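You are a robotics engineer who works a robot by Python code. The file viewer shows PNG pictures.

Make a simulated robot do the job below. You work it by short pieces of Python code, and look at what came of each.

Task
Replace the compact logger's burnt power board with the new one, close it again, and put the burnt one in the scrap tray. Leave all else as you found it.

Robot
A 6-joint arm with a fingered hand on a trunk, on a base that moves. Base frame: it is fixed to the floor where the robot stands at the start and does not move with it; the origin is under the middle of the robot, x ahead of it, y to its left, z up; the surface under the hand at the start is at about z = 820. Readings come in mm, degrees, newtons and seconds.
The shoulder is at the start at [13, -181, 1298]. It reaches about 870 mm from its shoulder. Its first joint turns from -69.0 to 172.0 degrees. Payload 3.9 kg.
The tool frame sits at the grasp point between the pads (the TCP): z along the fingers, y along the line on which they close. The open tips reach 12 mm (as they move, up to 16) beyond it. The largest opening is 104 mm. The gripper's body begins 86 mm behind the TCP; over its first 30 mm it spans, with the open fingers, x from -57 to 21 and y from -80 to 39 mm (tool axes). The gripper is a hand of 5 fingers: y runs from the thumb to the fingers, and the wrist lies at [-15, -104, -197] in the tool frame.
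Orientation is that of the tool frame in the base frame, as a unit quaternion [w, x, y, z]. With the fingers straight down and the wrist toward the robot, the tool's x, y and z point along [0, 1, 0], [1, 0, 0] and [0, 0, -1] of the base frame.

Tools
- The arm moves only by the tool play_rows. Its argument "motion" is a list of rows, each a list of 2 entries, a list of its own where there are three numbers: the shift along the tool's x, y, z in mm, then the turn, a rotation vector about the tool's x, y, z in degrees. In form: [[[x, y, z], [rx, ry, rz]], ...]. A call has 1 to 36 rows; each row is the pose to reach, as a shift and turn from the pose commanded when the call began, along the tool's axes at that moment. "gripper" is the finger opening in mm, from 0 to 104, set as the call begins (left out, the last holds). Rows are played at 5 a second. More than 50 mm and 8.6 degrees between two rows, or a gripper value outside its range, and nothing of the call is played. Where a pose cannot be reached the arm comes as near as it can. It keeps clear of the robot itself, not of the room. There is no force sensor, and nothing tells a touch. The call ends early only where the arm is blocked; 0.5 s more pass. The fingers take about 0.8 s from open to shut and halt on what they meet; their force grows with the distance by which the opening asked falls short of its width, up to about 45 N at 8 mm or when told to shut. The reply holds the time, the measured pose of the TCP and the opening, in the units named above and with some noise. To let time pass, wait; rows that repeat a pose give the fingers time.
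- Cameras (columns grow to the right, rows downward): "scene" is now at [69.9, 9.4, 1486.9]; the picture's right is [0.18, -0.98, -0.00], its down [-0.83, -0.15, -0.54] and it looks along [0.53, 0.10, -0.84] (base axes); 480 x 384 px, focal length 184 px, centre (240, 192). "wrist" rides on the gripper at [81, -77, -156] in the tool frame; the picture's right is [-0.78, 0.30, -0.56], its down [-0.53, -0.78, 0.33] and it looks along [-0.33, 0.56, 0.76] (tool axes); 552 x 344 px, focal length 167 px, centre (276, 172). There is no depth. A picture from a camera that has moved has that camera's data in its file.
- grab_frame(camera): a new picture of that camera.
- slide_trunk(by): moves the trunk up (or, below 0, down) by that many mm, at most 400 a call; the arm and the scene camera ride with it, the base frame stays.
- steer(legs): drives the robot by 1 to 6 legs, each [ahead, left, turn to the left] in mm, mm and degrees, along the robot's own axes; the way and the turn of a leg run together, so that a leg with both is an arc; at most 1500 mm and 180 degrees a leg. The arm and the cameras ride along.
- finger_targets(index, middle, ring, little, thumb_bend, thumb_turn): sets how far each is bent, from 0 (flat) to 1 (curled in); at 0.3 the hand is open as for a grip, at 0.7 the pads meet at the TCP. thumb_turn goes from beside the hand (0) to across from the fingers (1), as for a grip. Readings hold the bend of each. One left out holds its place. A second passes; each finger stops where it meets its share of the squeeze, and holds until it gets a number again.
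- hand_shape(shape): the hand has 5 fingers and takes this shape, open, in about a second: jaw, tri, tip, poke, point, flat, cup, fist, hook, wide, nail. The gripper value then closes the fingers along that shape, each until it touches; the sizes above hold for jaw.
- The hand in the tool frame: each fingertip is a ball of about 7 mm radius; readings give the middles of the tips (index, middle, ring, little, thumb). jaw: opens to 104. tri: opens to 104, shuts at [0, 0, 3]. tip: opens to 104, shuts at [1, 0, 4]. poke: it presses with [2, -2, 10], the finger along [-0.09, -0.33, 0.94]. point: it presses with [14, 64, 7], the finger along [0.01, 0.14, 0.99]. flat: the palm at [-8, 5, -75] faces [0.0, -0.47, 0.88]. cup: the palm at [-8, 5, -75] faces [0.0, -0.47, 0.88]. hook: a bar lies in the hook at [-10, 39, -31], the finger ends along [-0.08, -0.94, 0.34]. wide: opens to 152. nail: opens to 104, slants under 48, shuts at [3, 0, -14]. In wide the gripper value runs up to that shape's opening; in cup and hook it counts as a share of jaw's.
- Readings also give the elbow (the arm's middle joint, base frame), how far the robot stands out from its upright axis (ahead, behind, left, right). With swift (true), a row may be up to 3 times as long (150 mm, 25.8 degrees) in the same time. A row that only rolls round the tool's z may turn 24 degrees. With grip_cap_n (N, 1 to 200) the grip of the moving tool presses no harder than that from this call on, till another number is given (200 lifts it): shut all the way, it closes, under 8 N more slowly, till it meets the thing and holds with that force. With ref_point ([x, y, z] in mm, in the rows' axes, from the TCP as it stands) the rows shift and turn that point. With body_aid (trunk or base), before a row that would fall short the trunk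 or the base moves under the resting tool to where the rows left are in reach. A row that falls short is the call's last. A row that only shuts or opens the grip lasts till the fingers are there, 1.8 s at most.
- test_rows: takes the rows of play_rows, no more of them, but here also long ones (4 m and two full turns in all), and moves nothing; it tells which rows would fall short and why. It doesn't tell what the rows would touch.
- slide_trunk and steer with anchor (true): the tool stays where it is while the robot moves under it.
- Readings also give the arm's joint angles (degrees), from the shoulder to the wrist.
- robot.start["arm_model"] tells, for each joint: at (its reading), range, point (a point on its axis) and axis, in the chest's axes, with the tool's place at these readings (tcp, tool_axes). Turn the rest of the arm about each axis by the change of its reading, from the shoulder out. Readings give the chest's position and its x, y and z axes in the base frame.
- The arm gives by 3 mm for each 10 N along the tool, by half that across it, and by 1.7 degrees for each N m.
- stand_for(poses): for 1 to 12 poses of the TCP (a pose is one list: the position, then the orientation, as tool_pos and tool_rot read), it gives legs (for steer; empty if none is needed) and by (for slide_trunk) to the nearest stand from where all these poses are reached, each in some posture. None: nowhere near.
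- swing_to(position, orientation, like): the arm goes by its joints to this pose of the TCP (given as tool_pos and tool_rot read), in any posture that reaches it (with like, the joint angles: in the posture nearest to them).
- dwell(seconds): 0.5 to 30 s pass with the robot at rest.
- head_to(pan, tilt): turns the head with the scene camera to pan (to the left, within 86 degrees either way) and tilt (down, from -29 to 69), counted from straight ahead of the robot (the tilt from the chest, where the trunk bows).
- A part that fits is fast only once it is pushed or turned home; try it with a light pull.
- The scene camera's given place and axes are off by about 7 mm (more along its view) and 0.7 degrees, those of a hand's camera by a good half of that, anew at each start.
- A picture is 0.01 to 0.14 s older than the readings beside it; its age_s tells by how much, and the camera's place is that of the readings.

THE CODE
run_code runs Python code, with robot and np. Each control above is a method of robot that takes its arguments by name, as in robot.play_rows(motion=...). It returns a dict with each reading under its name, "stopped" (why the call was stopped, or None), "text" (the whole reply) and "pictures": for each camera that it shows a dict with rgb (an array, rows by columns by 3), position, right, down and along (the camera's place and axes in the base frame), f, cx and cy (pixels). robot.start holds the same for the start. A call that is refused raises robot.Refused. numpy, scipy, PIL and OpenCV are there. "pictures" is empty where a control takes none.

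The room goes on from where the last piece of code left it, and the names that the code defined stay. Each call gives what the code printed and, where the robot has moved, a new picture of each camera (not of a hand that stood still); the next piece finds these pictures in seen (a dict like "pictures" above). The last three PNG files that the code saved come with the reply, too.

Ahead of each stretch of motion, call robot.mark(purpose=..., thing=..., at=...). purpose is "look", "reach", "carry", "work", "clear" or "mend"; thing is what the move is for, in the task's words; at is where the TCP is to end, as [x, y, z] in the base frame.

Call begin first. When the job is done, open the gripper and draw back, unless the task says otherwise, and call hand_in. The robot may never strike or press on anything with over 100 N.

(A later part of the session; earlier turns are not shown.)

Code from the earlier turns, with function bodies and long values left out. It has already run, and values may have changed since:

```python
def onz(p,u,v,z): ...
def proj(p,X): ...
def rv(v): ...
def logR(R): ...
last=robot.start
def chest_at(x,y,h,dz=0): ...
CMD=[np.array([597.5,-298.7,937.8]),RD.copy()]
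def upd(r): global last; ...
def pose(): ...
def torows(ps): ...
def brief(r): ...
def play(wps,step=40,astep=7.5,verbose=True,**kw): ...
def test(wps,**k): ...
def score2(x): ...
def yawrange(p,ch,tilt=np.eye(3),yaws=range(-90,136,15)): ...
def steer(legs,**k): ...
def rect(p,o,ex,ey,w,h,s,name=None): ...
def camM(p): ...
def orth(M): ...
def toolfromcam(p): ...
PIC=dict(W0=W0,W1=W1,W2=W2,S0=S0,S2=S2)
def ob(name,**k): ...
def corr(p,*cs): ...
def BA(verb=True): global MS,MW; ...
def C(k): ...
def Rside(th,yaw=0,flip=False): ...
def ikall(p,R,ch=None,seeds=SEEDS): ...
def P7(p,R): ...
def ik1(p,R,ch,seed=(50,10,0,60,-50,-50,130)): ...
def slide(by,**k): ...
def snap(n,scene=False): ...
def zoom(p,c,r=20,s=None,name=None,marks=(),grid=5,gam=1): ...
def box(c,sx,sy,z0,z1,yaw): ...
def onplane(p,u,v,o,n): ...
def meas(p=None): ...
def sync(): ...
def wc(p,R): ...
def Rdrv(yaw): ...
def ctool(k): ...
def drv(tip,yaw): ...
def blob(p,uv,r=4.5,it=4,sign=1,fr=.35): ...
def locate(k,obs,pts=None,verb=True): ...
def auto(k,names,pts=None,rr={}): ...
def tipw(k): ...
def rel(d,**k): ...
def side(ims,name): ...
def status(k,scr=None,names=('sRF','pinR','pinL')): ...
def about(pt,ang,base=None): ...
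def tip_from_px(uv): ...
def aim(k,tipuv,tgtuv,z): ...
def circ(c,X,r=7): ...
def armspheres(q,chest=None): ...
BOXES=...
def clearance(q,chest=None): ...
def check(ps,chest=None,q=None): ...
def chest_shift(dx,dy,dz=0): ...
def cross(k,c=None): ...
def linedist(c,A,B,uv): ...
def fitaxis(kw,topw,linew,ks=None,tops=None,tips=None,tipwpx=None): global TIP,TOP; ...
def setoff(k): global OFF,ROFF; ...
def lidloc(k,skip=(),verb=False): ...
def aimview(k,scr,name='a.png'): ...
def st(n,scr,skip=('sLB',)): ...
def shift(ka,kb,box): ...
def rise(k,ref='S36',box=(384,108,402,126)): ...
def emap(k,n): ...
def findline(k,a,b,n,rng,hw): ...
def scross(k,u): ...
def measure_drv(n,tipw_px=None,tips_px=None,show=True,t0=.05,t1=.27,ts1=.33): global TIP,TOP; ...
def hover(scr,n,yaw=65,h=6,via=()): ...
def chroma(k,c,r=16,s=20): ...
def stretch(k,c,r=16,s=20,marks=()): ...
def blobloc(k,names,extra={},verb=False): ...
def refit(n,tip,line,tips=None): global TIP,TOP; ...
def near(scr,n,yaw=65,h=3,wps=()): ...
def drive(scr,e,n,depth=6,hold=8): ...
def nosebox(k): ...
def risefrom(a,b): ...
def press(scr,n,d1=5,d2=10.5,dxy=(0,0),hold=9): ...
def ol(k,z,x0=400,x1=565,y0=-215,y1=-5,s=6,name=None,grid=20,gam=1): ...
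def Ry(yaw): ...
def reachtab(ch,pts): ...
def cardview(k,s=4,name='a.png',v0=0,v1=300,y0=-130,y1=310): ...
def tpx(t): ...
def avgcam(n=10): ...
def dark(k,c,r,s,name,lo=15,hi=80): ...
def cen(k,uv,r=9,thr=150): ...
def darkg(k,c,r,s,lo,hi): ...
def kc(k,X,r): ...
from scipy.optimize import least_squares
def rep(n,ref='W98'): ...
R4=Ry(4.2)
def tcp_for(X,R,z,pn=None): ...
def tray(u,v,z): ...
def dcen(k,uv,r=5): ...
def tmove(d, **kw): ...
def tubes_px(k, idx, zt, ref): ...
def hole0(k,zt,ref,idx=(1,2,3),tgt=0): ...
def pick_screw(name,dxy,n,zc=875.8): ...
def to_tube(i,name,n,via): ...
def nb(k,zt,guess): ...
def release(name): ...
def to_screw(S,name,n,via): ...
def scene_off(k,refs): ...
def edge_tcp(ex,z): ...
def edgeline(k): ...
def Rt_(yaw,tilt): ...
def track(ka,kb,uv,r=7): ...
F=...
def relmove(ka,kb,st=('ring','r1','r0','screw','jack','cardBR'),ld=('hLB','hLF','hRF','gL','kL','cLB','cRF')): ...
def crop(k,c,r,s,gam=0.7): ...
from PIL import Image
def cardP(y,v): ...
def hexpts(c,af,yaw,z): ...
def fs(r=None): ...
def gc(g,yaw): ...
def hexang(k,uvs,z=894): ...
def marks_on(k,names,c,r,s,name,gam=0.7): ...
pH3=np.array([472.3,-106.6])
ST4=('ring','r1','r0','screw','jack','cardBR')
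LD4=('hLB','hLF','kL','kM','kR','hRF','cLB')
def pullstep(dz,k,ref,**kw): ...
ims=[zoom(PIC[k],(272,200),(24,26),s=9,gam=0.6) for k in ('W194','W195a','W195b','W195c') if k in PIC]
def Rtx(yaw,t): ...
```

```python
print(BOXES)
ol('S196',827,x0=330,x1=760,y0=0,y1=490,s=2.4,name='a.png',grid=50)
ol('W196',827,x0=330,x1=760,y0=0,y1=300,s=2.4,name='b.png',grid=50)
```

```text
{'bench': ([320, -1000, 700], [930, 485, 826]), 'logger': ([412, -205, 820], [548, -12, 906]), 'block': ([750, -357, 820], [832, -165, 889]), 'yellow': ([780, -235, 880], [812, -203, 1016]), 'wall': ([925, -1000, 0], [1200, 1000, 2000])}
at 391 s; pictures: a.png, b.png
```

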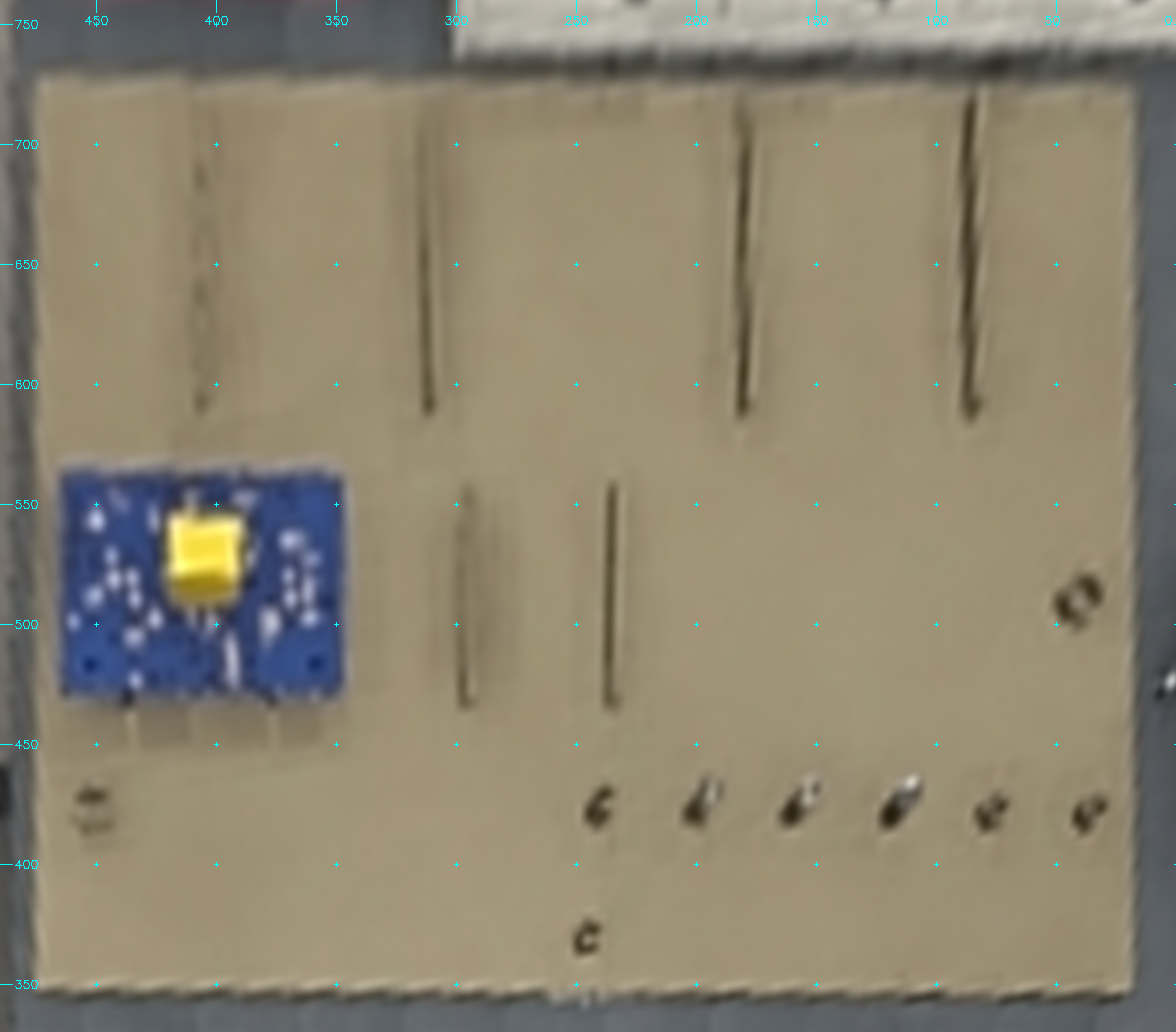

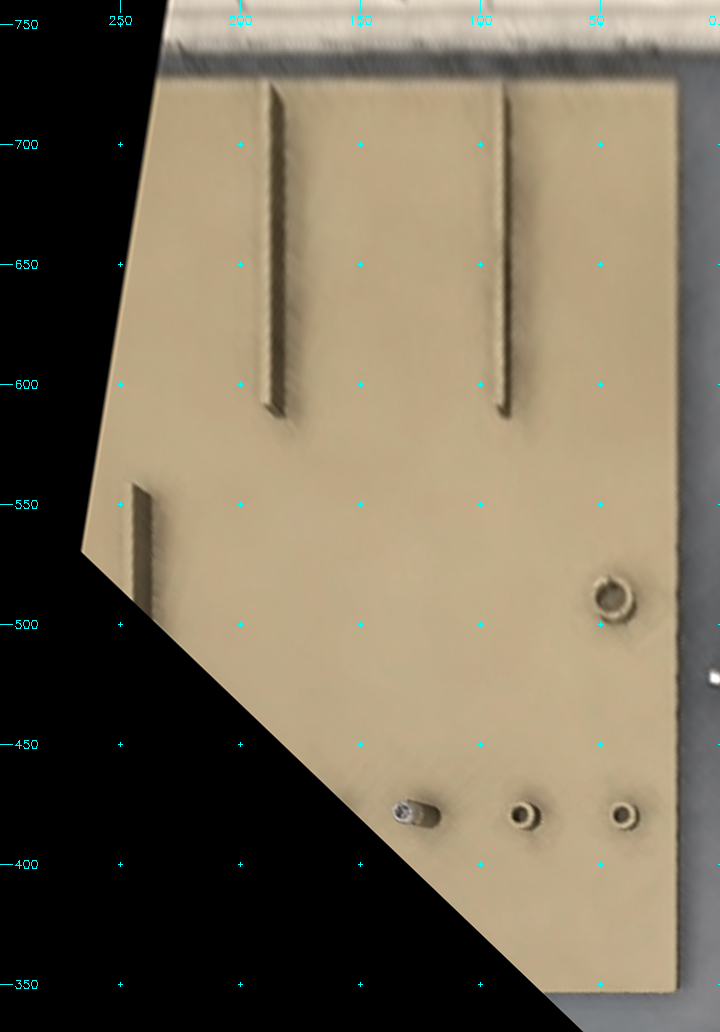

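```python
cp,cR=np.array(last['chest position']),np.array(last['chest axes']).T
gR=np.array([511,-142.]); gN=np.array([687.8,97.4])
for d in ([0,0,-40],[0,0,-80],[30,0,0],[30,0,-40],[40,-30,-40]):
    ch=(cp+np.array(d),cR); out=[]
    for t in (0,-10,10):
        ps=[(np.r_[gR,896.],Rtx(-48,t)),(np.r_[gR,940.],Rtx(-48,t)),(np.r_[(gR+gN)/2,940.],Rtx(-50,t)),(np.r_[gN,900.],Rtx(-52,t)),(np.r_[gN,850.],Rtx(-52,t))]
        out.append(check(ps,ch))
    print(d); [print('   ',o) for o in out]
print(robot.stand_for.__doc__ if hasattr(robot.stand_for,'__doc__') else '')
```

```text
[0, 0, -40]
    (1.7, 2.5, [77, 1, 5, -33, -58, 64], (63, 'logger', 13))
    (0.0, 22.0, [63, -1, 28, -42, -62, 64], (59, 'logger', 13))
    (18.1, 4.6, [79, 3, 7, -22, -62, 56], (64, 'logger', 13))
[0, 0, -80]
    (0.0, 15.8, [75, 1, 18, -30, -67, 58], (63, 'logger', 13))
    (0.0, 21.9, [64, -1, 34, -40, -68, 59], (59, 'logger', 13))
    (14.1, 4.7, [82, 3, 7, -22, -66, 55], (64, 'logger', 13))
[30, 0, 0]
    (0.0, 24.0, [60, 1, 33, -30, -67, 58], (63, 'logger', 13))
    (0.0, 21.9, [53, -1, 41, -41, -64, 62], (59, 'logger', 13))
    (1.8, 4.6, [75, 3, 7, -22, -62, 57], (64, 'logger', 13))
[30, 0, -40]
    (0.0, 20.8, [61, 1, 39, -29, -74, 54], (63, 'logger', 13))
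    (0.0, 21.8, [54, -1, 46, -39, -70, 58], (59, 'logger', 13))
    (0.0, 15.3, [72, 3, 22, -20, -73, 52], (64, 'logger', 13))
[40, -30, -40]
    (0.0, 17.3, [58, -2, 45, -31, -77, 54], (63, 'logger', 13))
    (0.0, 18.5, [52, -4, 51, -42, -72, 58], (54, 'bench', 0))
    (0.0, 11.1, [65, 0, 35, -21, -80, 53], (64, 'logger', 13))
None
at 391 s; pictures: none, as the robot has not moved
```

```python
robot.mark(purpose='reach',thing='lid (by its right gland)',at=[511,-142,896])
steer([[35,0,0]])
RG=Ry(-48)
play([(np.array([511,-141.5,922.]),RG)],astep=8.5); fs(); snap('197')
p=C('W197'); print(toolfromcam(PIC['W197'])[0])
zoom(PIC['W197'],(262,205),(60,50),s=9,name='a.png',gam=0.7,marks=[proj(p,np.array(F[n],float)) for n in ('gR','gL','hRB','hLB')])
```

```text
None [-4.0, 413.2, 0.3] [509.1, -107.8, 919.9] [0.003, 0.683, 0.731, -0.001] [575.0, 314.0, 284.0, 584.0] [-17.7, 408.7, 1205.2]
t 394.1 stop None pos [ 508.7 -140.6  922.9] err [-2.3  0.9  0.9] rerr [-0.3  0.  -0.1] w 34.6 q [28.8, 42.0, 0.0, 88.2, 15.0, -87.0, 41.9]
t 394.1 p [508.7, -140.6, 922.9] w 34.6 bend [0.56, 0.56, 0.95, 0.96, 0.56, 1.0] I [ 9.  25.5  4.1] M [-8.4 24.6  3.8] T [ -0.1 -26.4   3.3]
[ 509.66 -142.27  922.66]
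a.png origin 202 155 scale 9
at 394 s; pictures: scene, wrist, a.png
```

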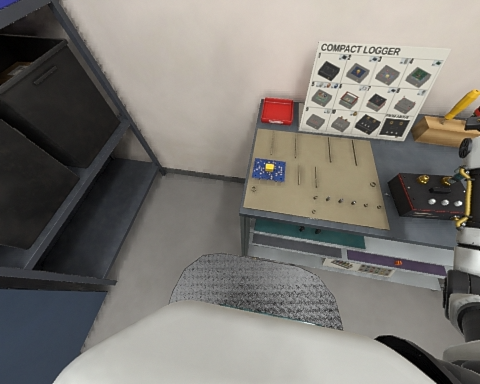

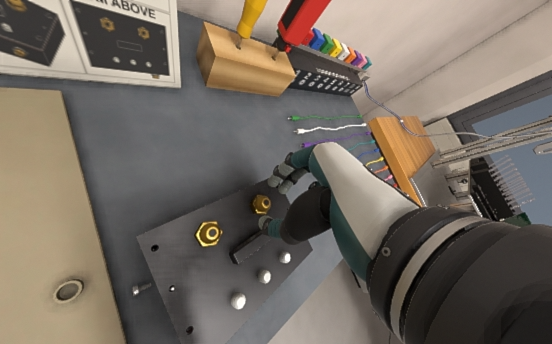

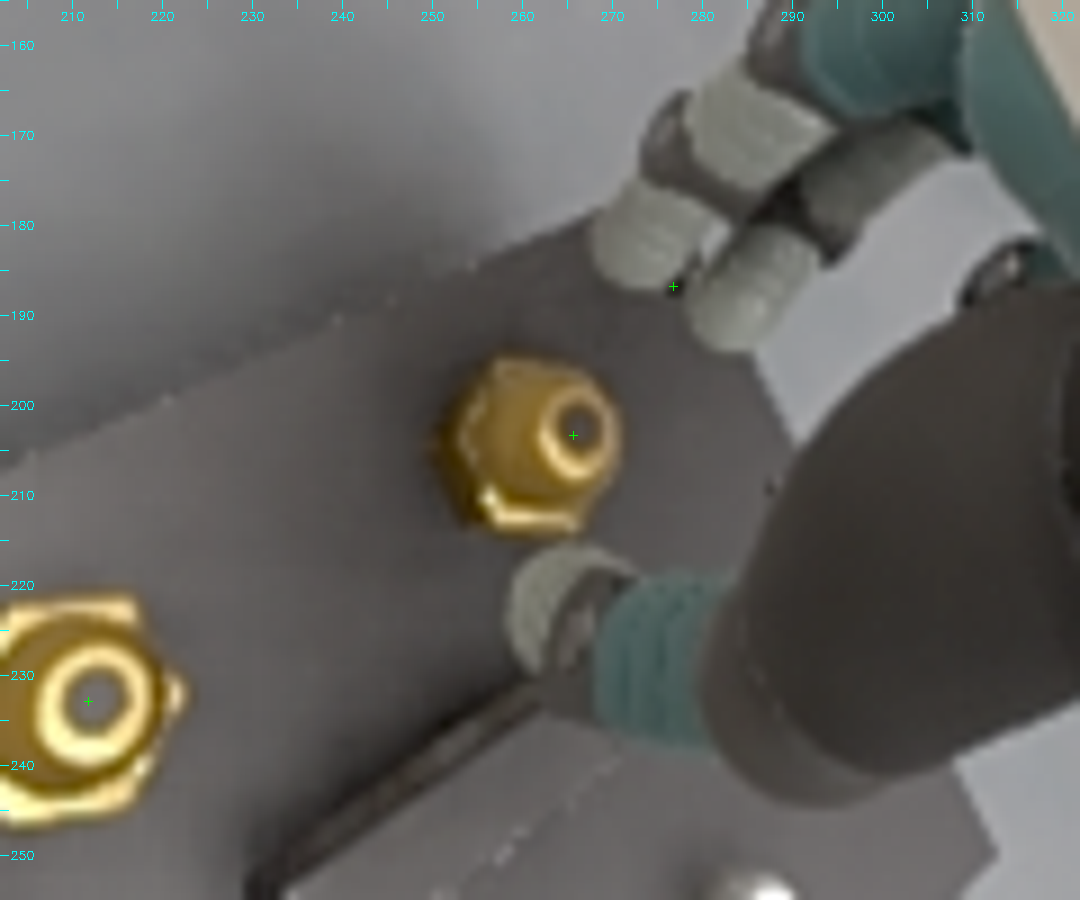

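```python
c=dcen('W197',(266.3,202.5),3)+.5; t=tray(*c,922.7-905); print(c,t)
tgt=CMD[0]+CMD[1]@np.array([t[0],t[1]-0.3,0]); print(tgt)
RG=Ry(-54)
play([(np.r_[tgt[:2],912],RG),(np.r_[tgt[:2],896.3],RG,8)],gripper=31); fs(); snap('198')
c=dcen('W198',(279,199.5),3)+.5; T=toolfromcam(PIC['W198'])[0]; print(T,c,tray(*c,T[2]-905))
zoom(PIC['W198'],(272,205),(50,45),s=10,name='a.png',gam=0.7)
```

```text
[266.41 202.54] [ 1.47  1.34 17.7 ]
[ 512.79 -141.29  922.  ]
t 395.9 stop None pos [ 511.8 -140.7  896.7] err [-1.   0.6  0.4] rerr [-0.1 -0.   0.1] w 30.6 q [29.2, 38.1, 0.0, 84.3, 8.7, -85.9, 45.9]
t 395.9 p [511.8, -140.7, 896.7] w 30.6 bend [0.57, 0.58, 0.95, 0.96, 0.58, 1.0] I [ 8.5 23.   3.9] M [-8.7 22.3  3.5] T [ -0.6 -24.    2.6]
[ 511.43 -140.19  898.09] [278.85 200.25] [-1.1   0.41 -6.91]
a.png origin 222 160 scale 10
at 396 s; pictures: scene, wrist, a.png
```

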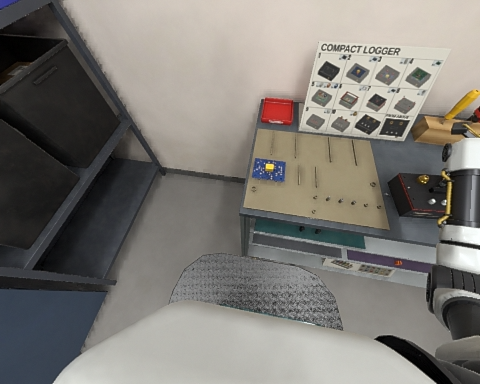

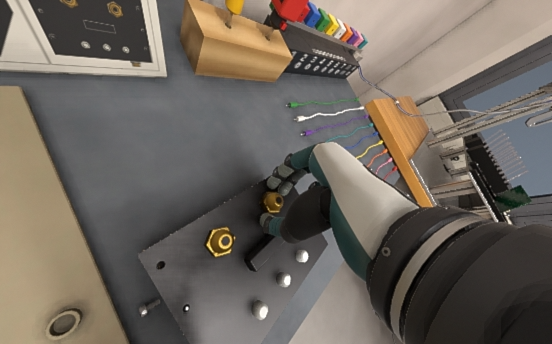

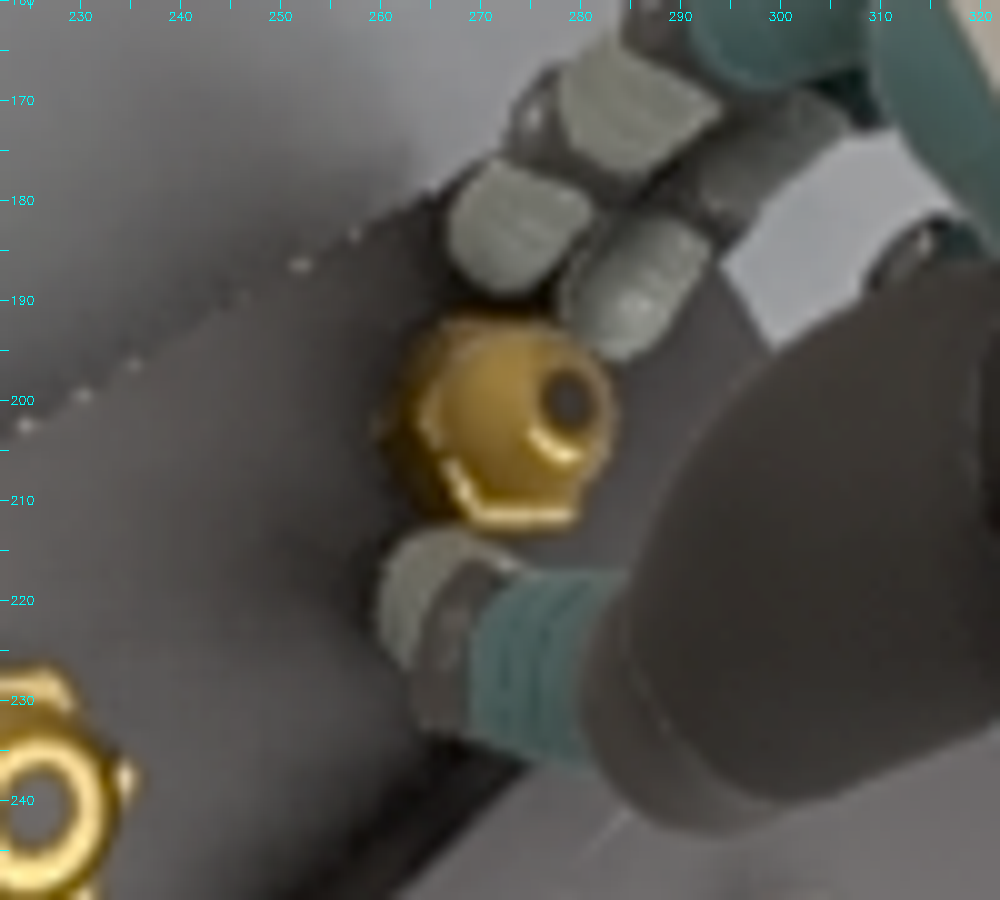

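```python
play([(CMD[0]+[-0.3,-0.2,-0.5],CMD[1])],gripper=0,grip_cap_n=3); fs()
play([(CMD[0],CMD[1])],gripper=0,grip_cap_n=16,verbose=False); fs()
upd(robot.dwell(seconds=0.5)); fs(); snap('199')
F['mat1']=tuple(onz(C('W199'),17,87,826)); F['card3']=tuple(onz(C('W199'),166,77,822)); F['blk2']=tuple(onz(C('W199'),195,76,822))
F['plg']=tuple(onz(C('W199'),290,105,824));F['plw']=tuple(onz(C('W199'),300,118,824))
STG=('ring','screw','mat1','card3','blk2','plg','plw'); LDG=('hLB','kL','kM','kR','gL','cLB')
marks_on('W199',STG+LDG,(190,200),(185,140),4,'b.png')
zoom(PIC['W199'],(272,205),(40,35),s=12,name='a.png',gam=0.7)
```

```text
t 397.2 stop None pos [ 512.1 -140.6  896.8] err [-0.4  0.9  1. ] rerr [-0.1 -0.   0.1] w 17.5 q [29.2, 38.1, 0.0, 84.3, 8.7, -85.9, 45.9]
t 397.2 p [512.1, -140.6, 896.8] w 17.5 bend [0.62, 0.62, 0.98, 0.99, 0.63, 1.0] I [ 8.  16.2  4.4] M [-9.5 17.3  4.2] T [  0.6 -18.    2.8]
t 398.1 p [512.7, -139.2, 896.5] w 16.4 bend [0.65, 0.63, 1.0, 1.0, 0.63, 1.0] I [ 8.8 13.2  4.3] M [-8.8 15.7  3.8] T [ -1.2 -17.7   2.7]
t 398.6 p [512.9, -139.0, 896.6] w 15.8 bend [0.65, 0.63, 1.0, 1.0, 0.63, 1.0] I [ 8.8 13.2  4.3] M [-8.8 15.7  3.8] T [ -1.5 -16.    3.1]
b.png origin 5 60 scale 4
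a.png origin 232 170 scale 12
at 399 s; pictures: scene, wrist, b.png, a.png
```

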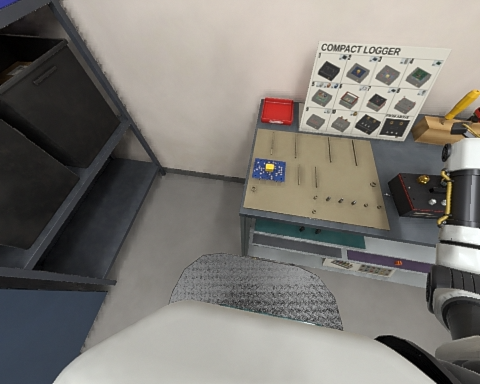

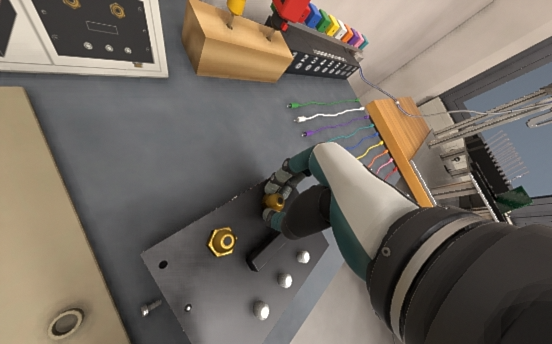

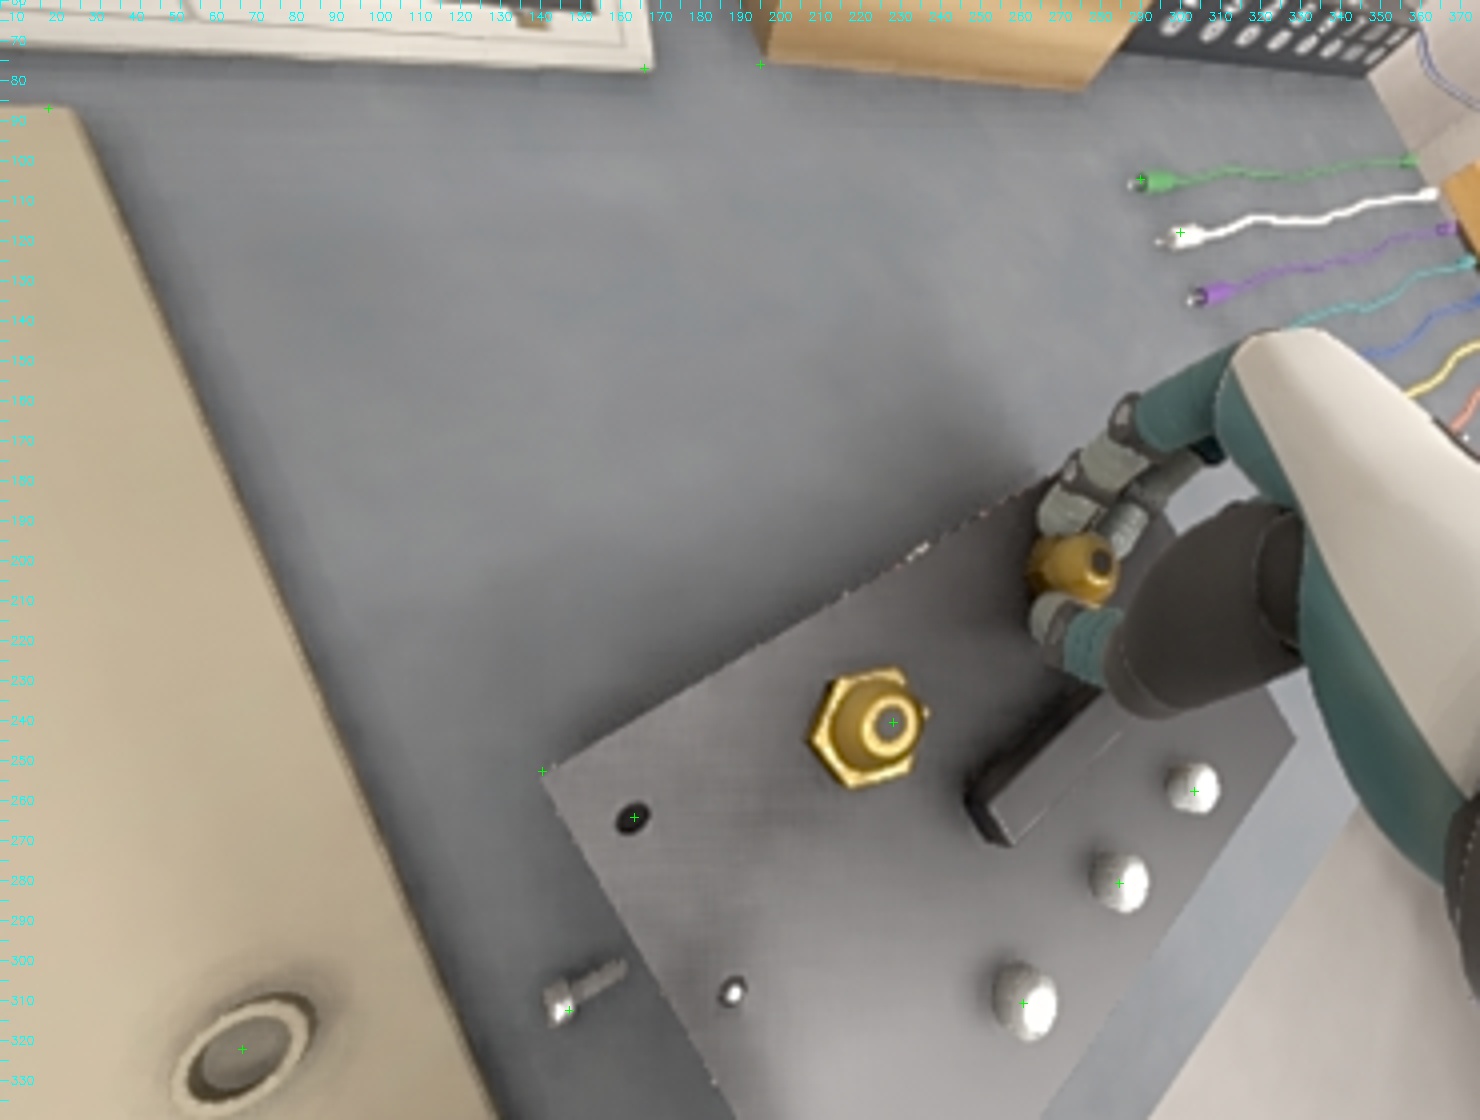

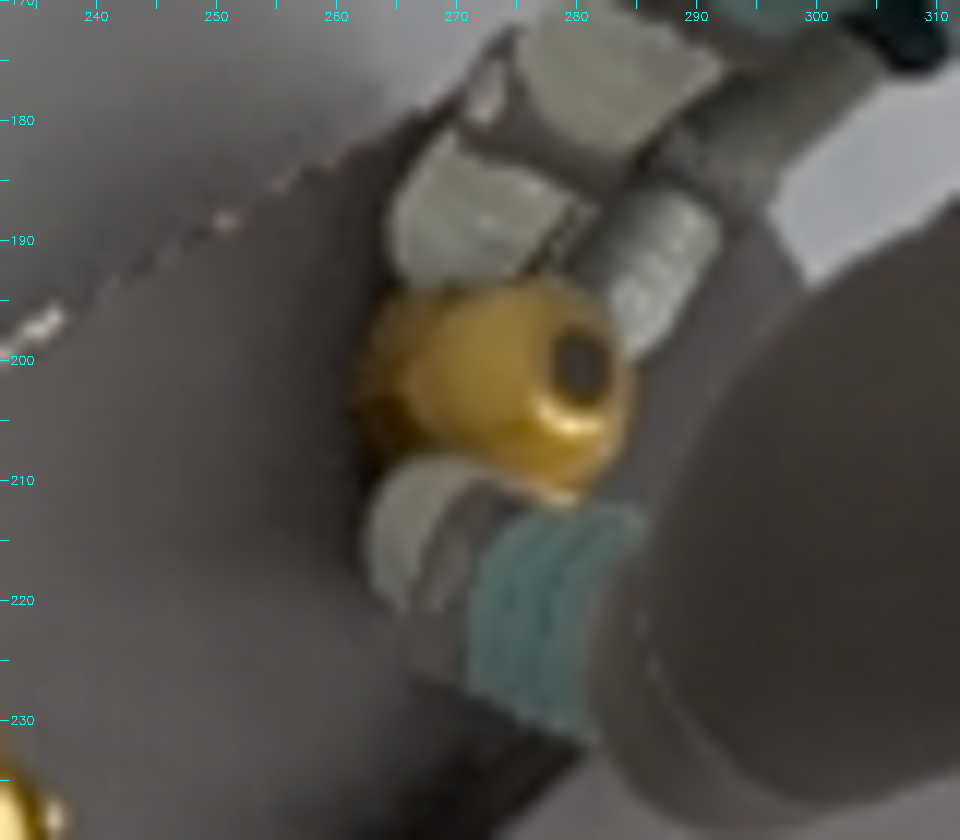

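```python
F['mat1']=tuple(onz(C('W199'),22.5,86.5,826)); F['card3']=tuple(onz(C('W199'),168,77.5,822)); F['blk2']=tuple(onz(C('W199'),196.5,75.5,822))
robot.mark(purpose='carry',thing='lid',at=[512,-141,935])
def pull2(dz,k,ref,R=None,**kw):
    play([(CMD[0]+[0,0,dz],CMD[1] if R is None else R,4)],verbose=False,**kw); fs(); snap(k); print('cmd z',CMD[0][2]); return relmove(ref,'W'+k,st=STG,ld=LDG)
pull2(8,'200','W199',gripper=0,grip_cap_n=22)
ims=[zoom(PIC[k],(240,245),(105,85),s=4,gam=0.7) for k in ('W199','W200')]
Image.fromarray(np.hstack(ims)).save('a.png')
```

```text
t 399.3 p [511.9, -140.8, 902.5] w 13.5 bend [0.65, 0.63, 1.0, 1.0, 0.63, 1.0] I [10.2 12.1  4.1] M [-7.4 15.4  4.7] T [ -1.5 -16.    3.1]
cmd z 903.8
W199 W200 static [ 0.96  0.85 -5.16 -0.14  0.04  0.02] 0.18 lid [ 0.28  0.19 -2.23  0.35 -2.75  0.08] 0.83
at 399 s; pictures: scene, wrist, a.png
```

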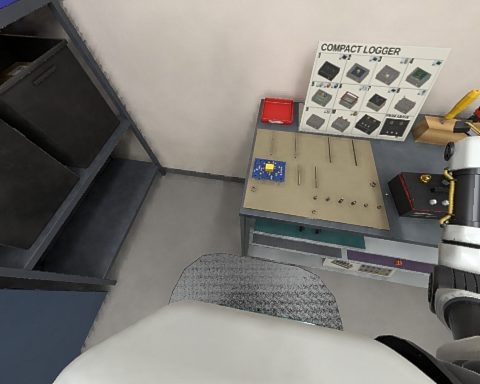

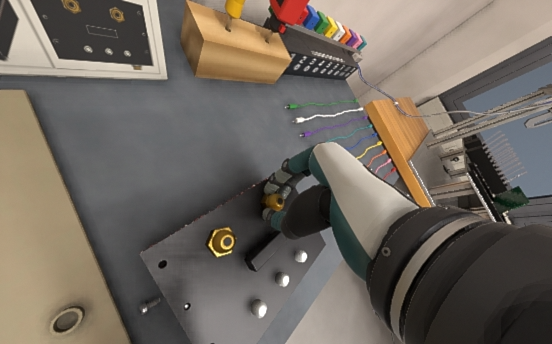

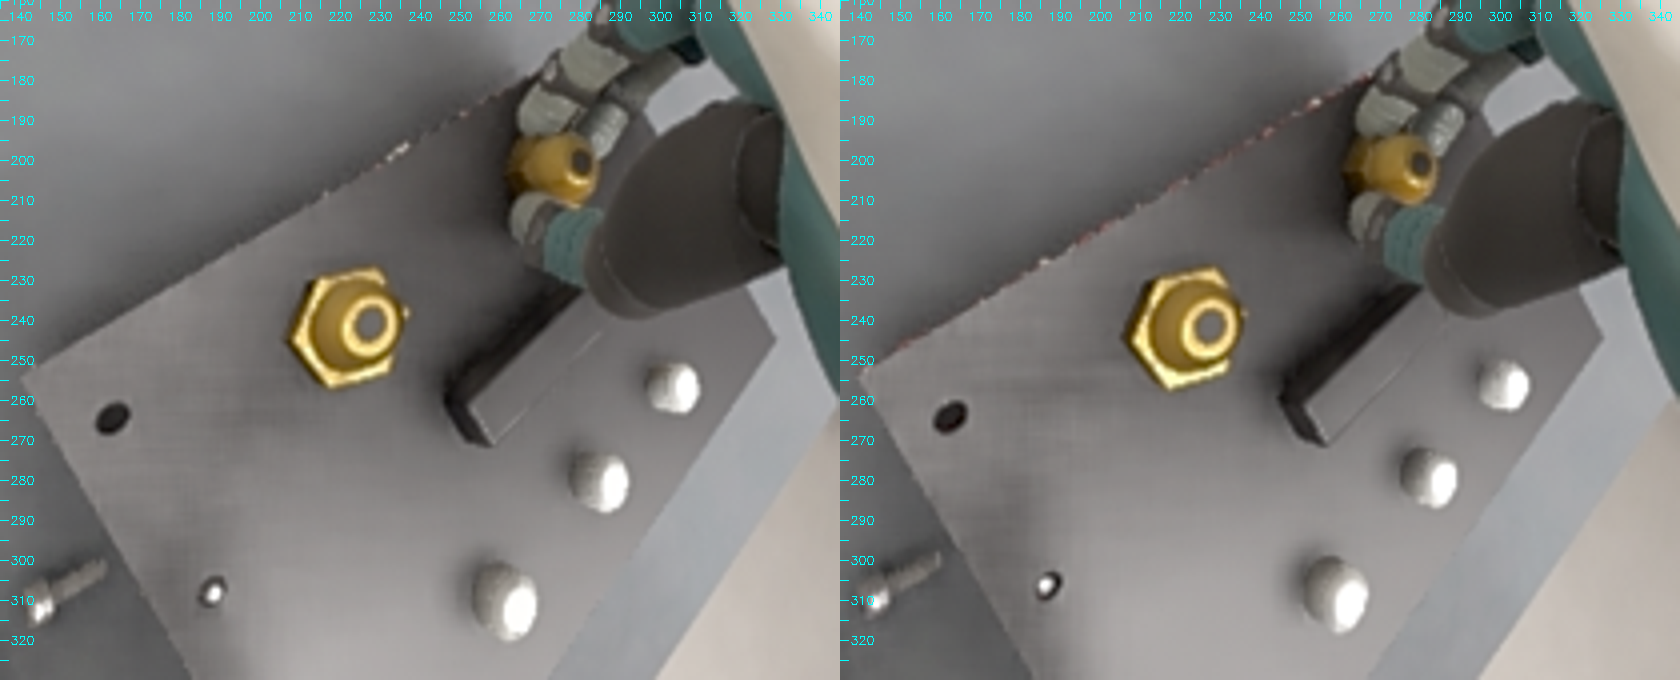

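```python
pull2(8,'201','W199')
ims=[zoom(PIC[k],(240,245),(105,85),s=4,gam=0.7) for k in ('W200','W201')]
Image.fromarray(np.hstack(ims)).save('a.png')
zoom(PIC['W201'],(272,205),(40,35),s=12,name='b.png',gam=0.7)
```

```text
t 400.1 p [510.9, -139.7, 910.3] w 13.0 bend [0.66, 0.64, 1.0, 1.0, 0.63, 1.0] I [ 8.5 12.1  3.6] M [-8.3 14.7  3.1] T [ -1.2 -17.1   3.6]
cmd z 911.8
W199 W201 static [  1.45   0.58 -13.49   0.02   0.17   0.1 ] 0.35 lid [-0.58  0.51 -6.1  -3.43 -1.48 -0.72] 1.14
b.png origin 232 170 scale 12
at 400 s; pictures: scene, wrist, a.png, b.png
```

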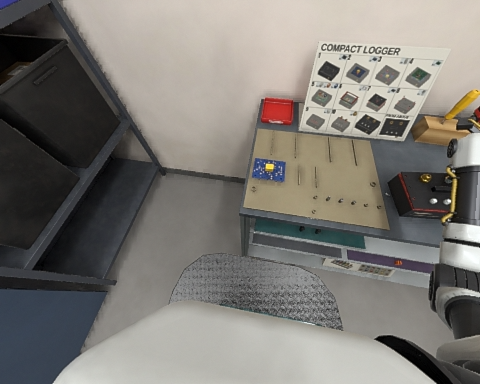

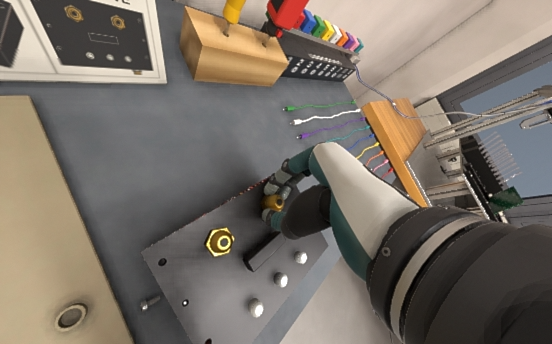

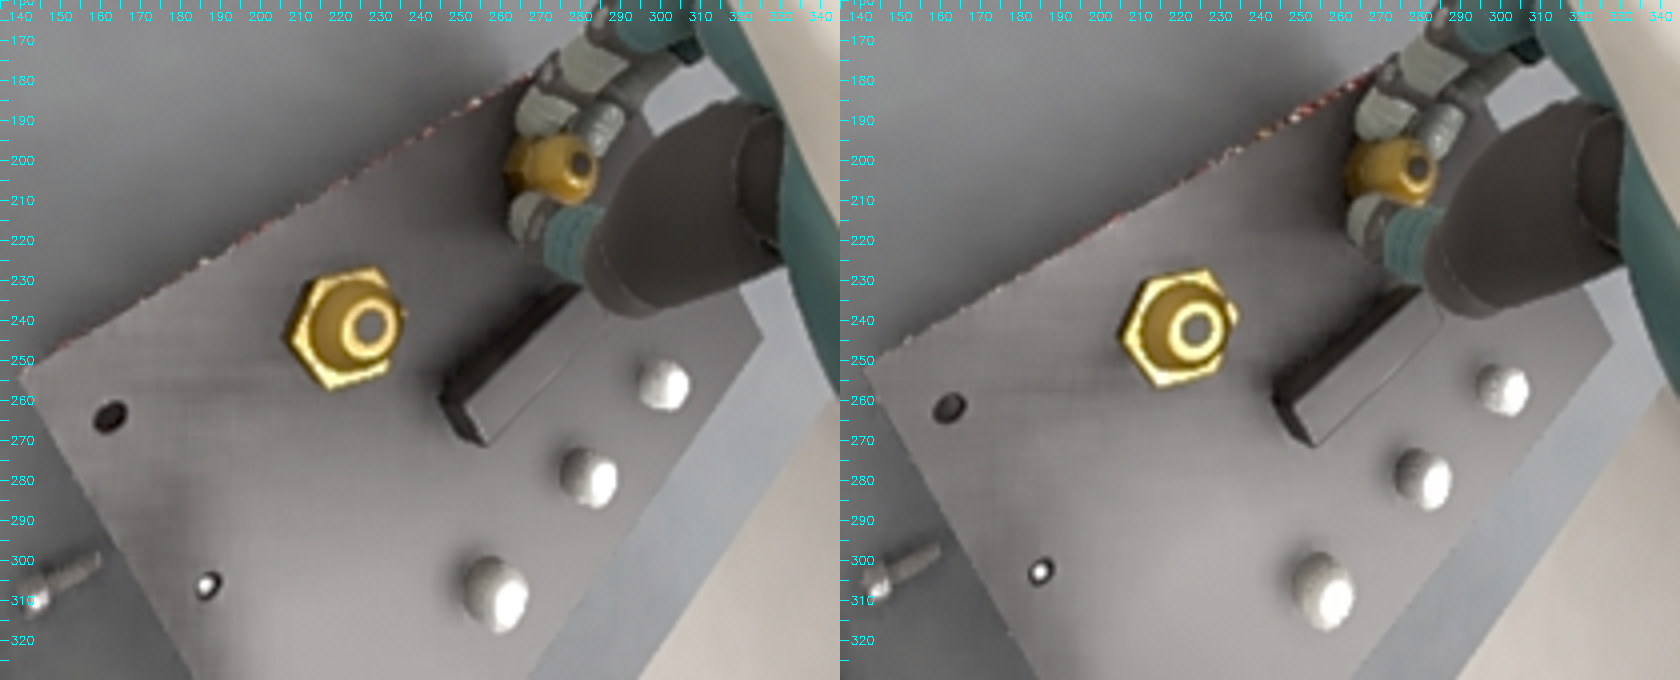

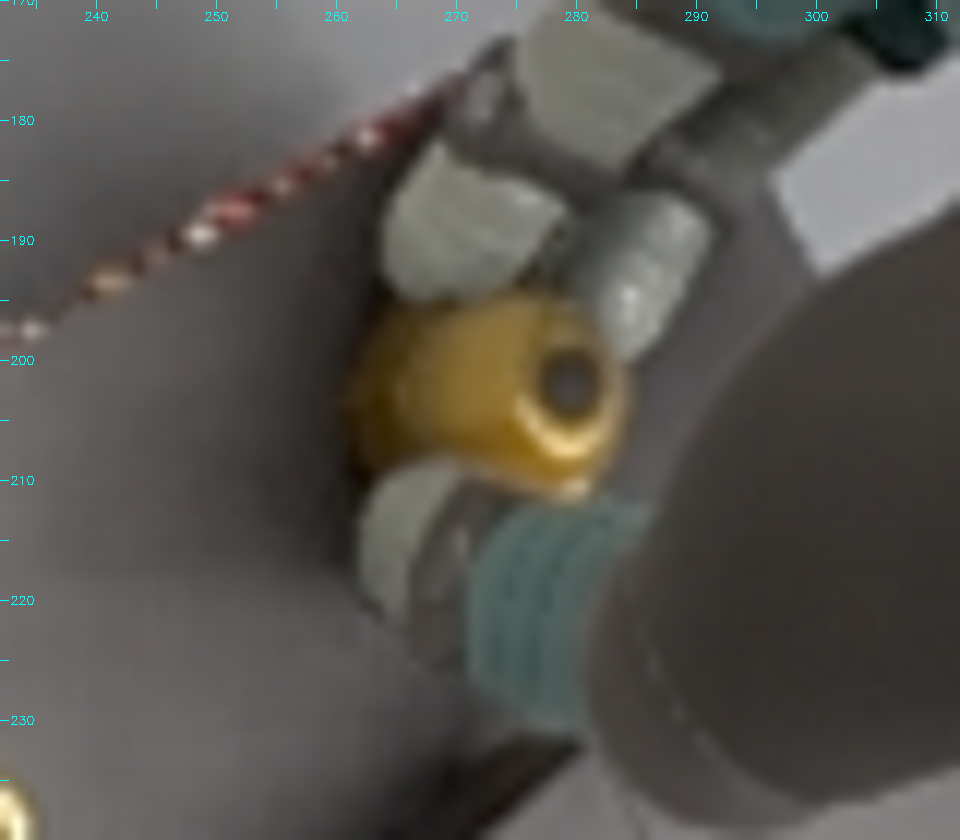

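```python
pull2(6,'202','W199',R=Rtx(-54,5))
snap('202',True)
def lidpose(k,uvs,x0=None):
    names=list(uvs); P=np.array([F[n] for n in names],float); U=np.array([uvs[n] for n in names],float); p=C(k); c0=np.array([472.7,-109.4,882.])
    f=lambda x:(proj(p,c0+(P-c0)@rv(x[3:]).T+x[:3])-U).ravel()
    s=least_squares(f,np.zeros(6) if x0 is None else x0); print(k,np.round(s.x,1),np.abs(s.fun).max().round(1)); return s.x
zoom(PIC['W202'],(230,245),(115,95),s=6,gam=0.7,name='a.png')
zoom(PIC['S202'],(425,195),(45,35),s=12,gam=0.7,name='b.png')
```

```text
t 401.2 p [510.7, -139.4, 918.6] w 1.3 bend [0.7, 0.72, 0.98, 0.99, 0.7, 1.0] I [8.9 6.6 3.4] M [-8.8  3.6  0.6] T [ 1.9 -4.3  0.9]
cmd z 917.8
W199 W202 static [39.12 -9.9  90.77  0.95 23.73  2.26] 31.38 lid [ 10.53 -11.46 -30.14  -6.09   0.31   7.39] 21.21
a.png origin 115 150 scale 6
b.png origin 380 160 scale 12
at 401 s; pictures: scene, wrist, a.png, b.png
```

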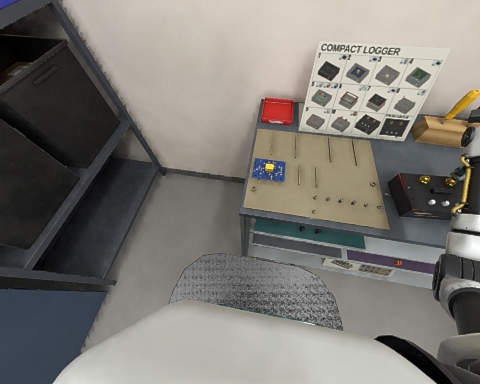

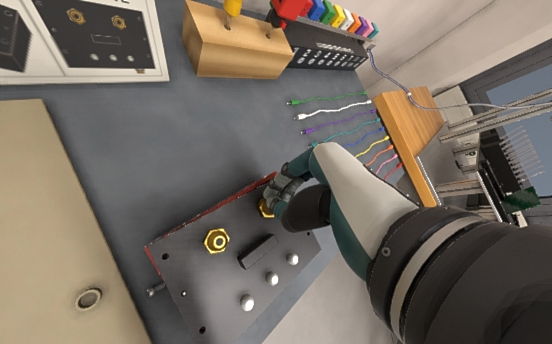

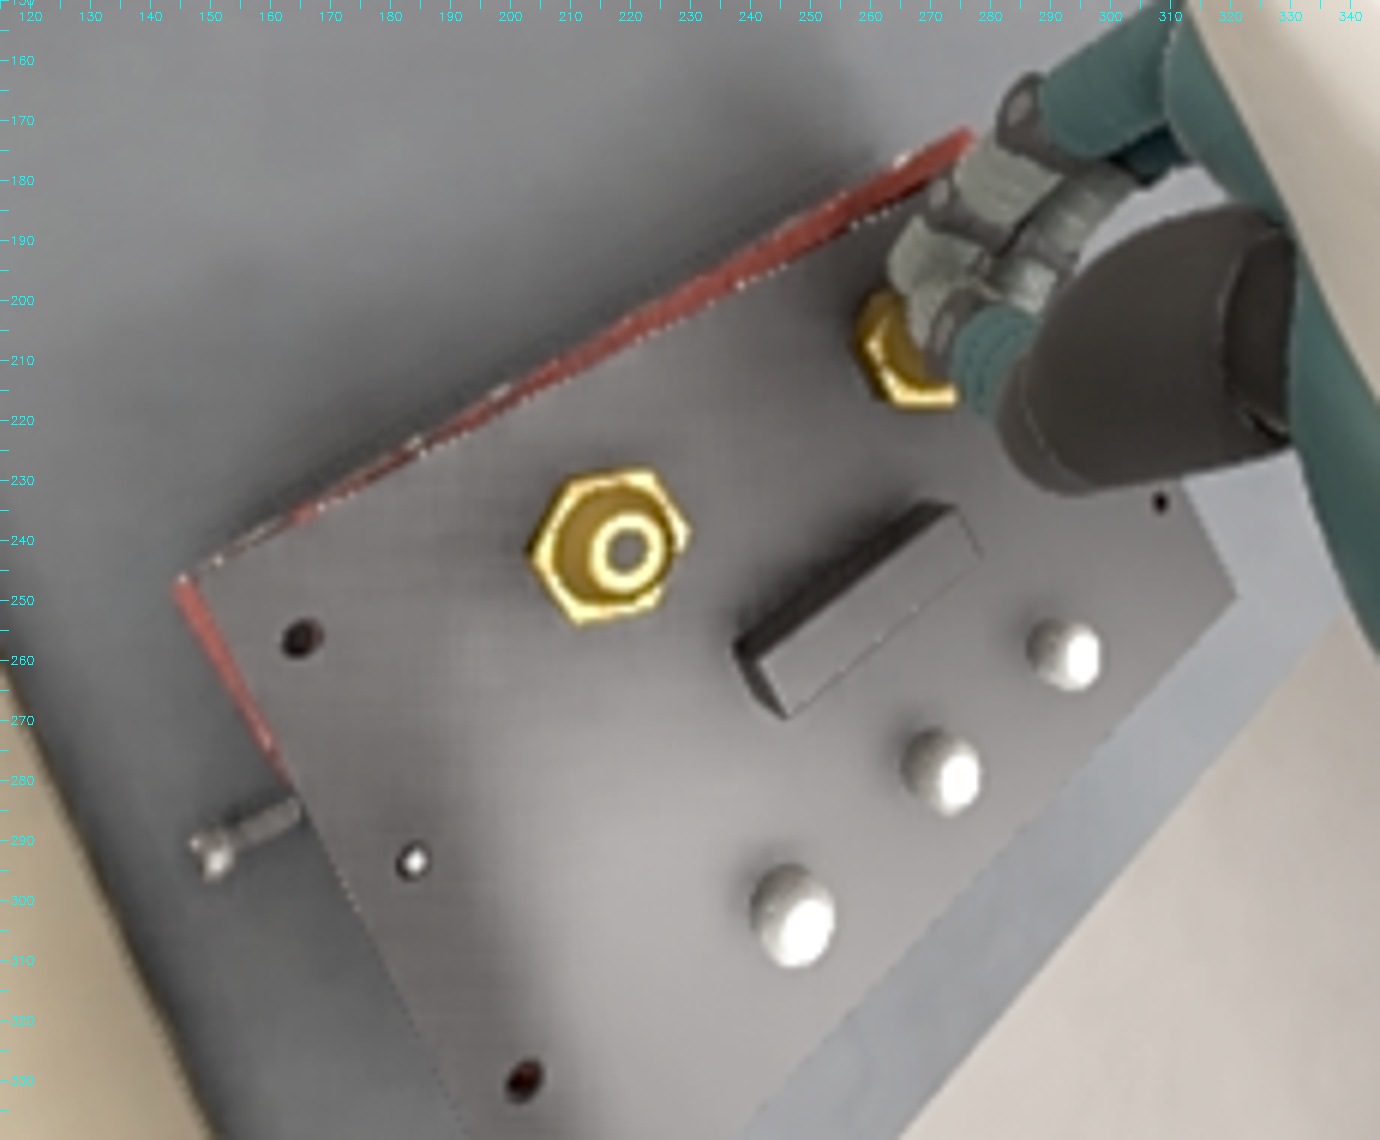

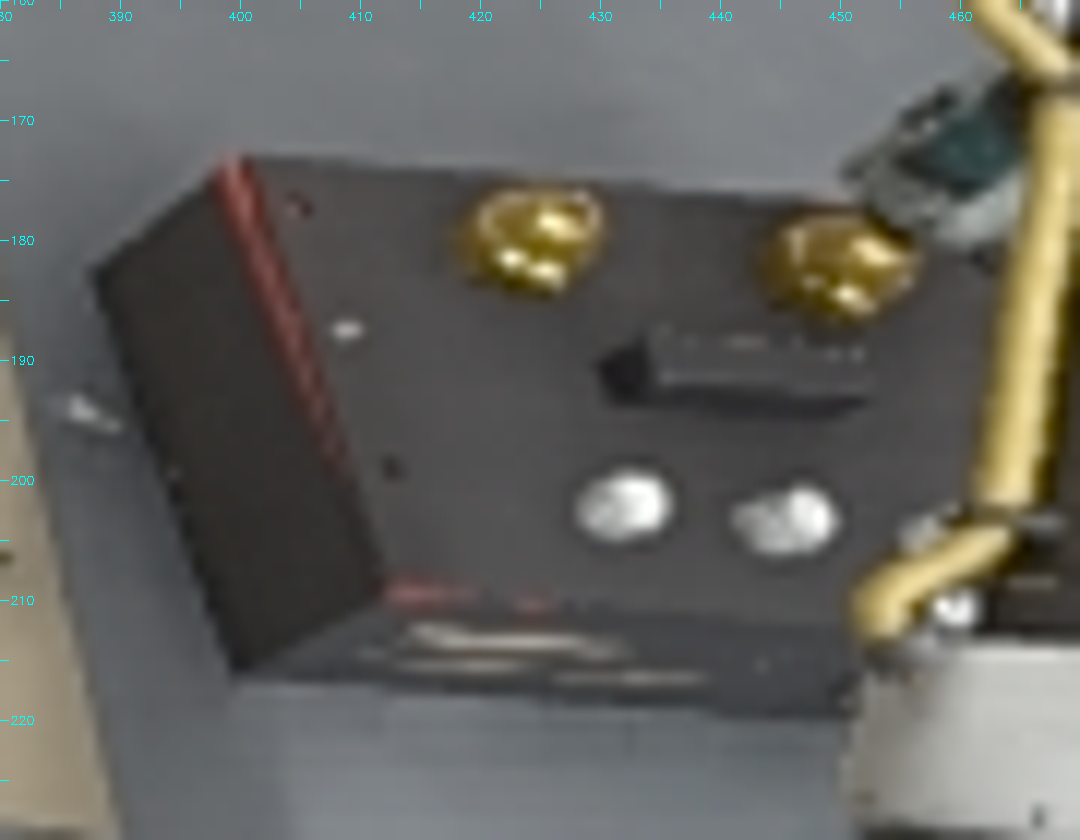

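```python
F['pinL']=(474.4,-27.4,882); F['cRF']=(414.7,-204.4,882)
for k in ('W199',):
    lidpose(k,{'hLB':(163,264.3),'pinL':(188.3,308),'kL':(261,310),'kM':(284.7,280.5),'kR':(303.3,257),'gL':(227.3,241),'cRF':(329,244.5),'cLB':(140,253.5)})
LP=lidpose('W202',{'hLB':(165.3,256.3),'hLF':(202.3,330),'pinL':(183.8,293.5),'kL':(247,302.5),'kM':(272,278.5),'kR':(292.3,259),'gL':(219,242),'hRF':(308.5,233.5),'cRF':(321,249.5)})
p=C('W202')
for uv in [(241,259),(246,269.5),(274,234.5),(278.7,242.5)]: print(np.round(onz(p,*uv,899),1))
print(np.round(onz(p,144,247,878),1),np.round(onz(p,276,171,878),1))
```

```text
W199 [ 0.4  0.2 -0.9  0.5  0.3  0.4] 0.6
W202 [-5.3  0.1  1.5 -2.  -0.2 -2.7] 0.9
[472.8 -83.9 899. ]
[460.3 -84.  899. ]
[ 472.5 -131.7  899. ]
[ 460.8 -132.9  899. ]
[530.4 -14.7 878. ] [ 544.1 -191.9  878. ]
at 401 s; pictures: none, as the robot has not moved
```

```python
robot.mark(purpose='mend',thing='lid handle',at=[466.6,-107,898.5])
RH=rv([-2.3,0,0])@Ry(1.5)
play([(CMD[0]+[0,0,8],CMD[1]),(np.array([490,-122,926.]),Ry(-25)),(np.array([466.8,-106.6,918.]),RH)],astep=8.5,gripper=27,grip_cap_n=16); fs(); snap('203')
print(toolfromcam(PIC['W203'])[0])
zoom(PIC['W203'],(235,205),(85,80),s=7,name='a.png',gam=0.7)
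```

```text
t 403.5 stop None pos [ 465.8 -105.6  919.2] err [-1.   1.   1.2] rerr [-0.  -0.1  0.1] w 28.1 q [-0.9, 76.1, 0.0, 102.7, 64.6, -53.0, 13.8]
t 403.5 p [465.8, -105.6, 919.2] w 28.1 bend [0.59, 0.59, 0.95, 0.96, 0.59, 1.0] I [ 8.8 21.   4.1] M [-8.5 20.4  3.8] T [ -0.8 -22.6   2.3]
[ 465.54 -105.15  919.29]
a.png origin 150 125 scale 7
at 404 s; pictures: scene, wrist, a.png
```

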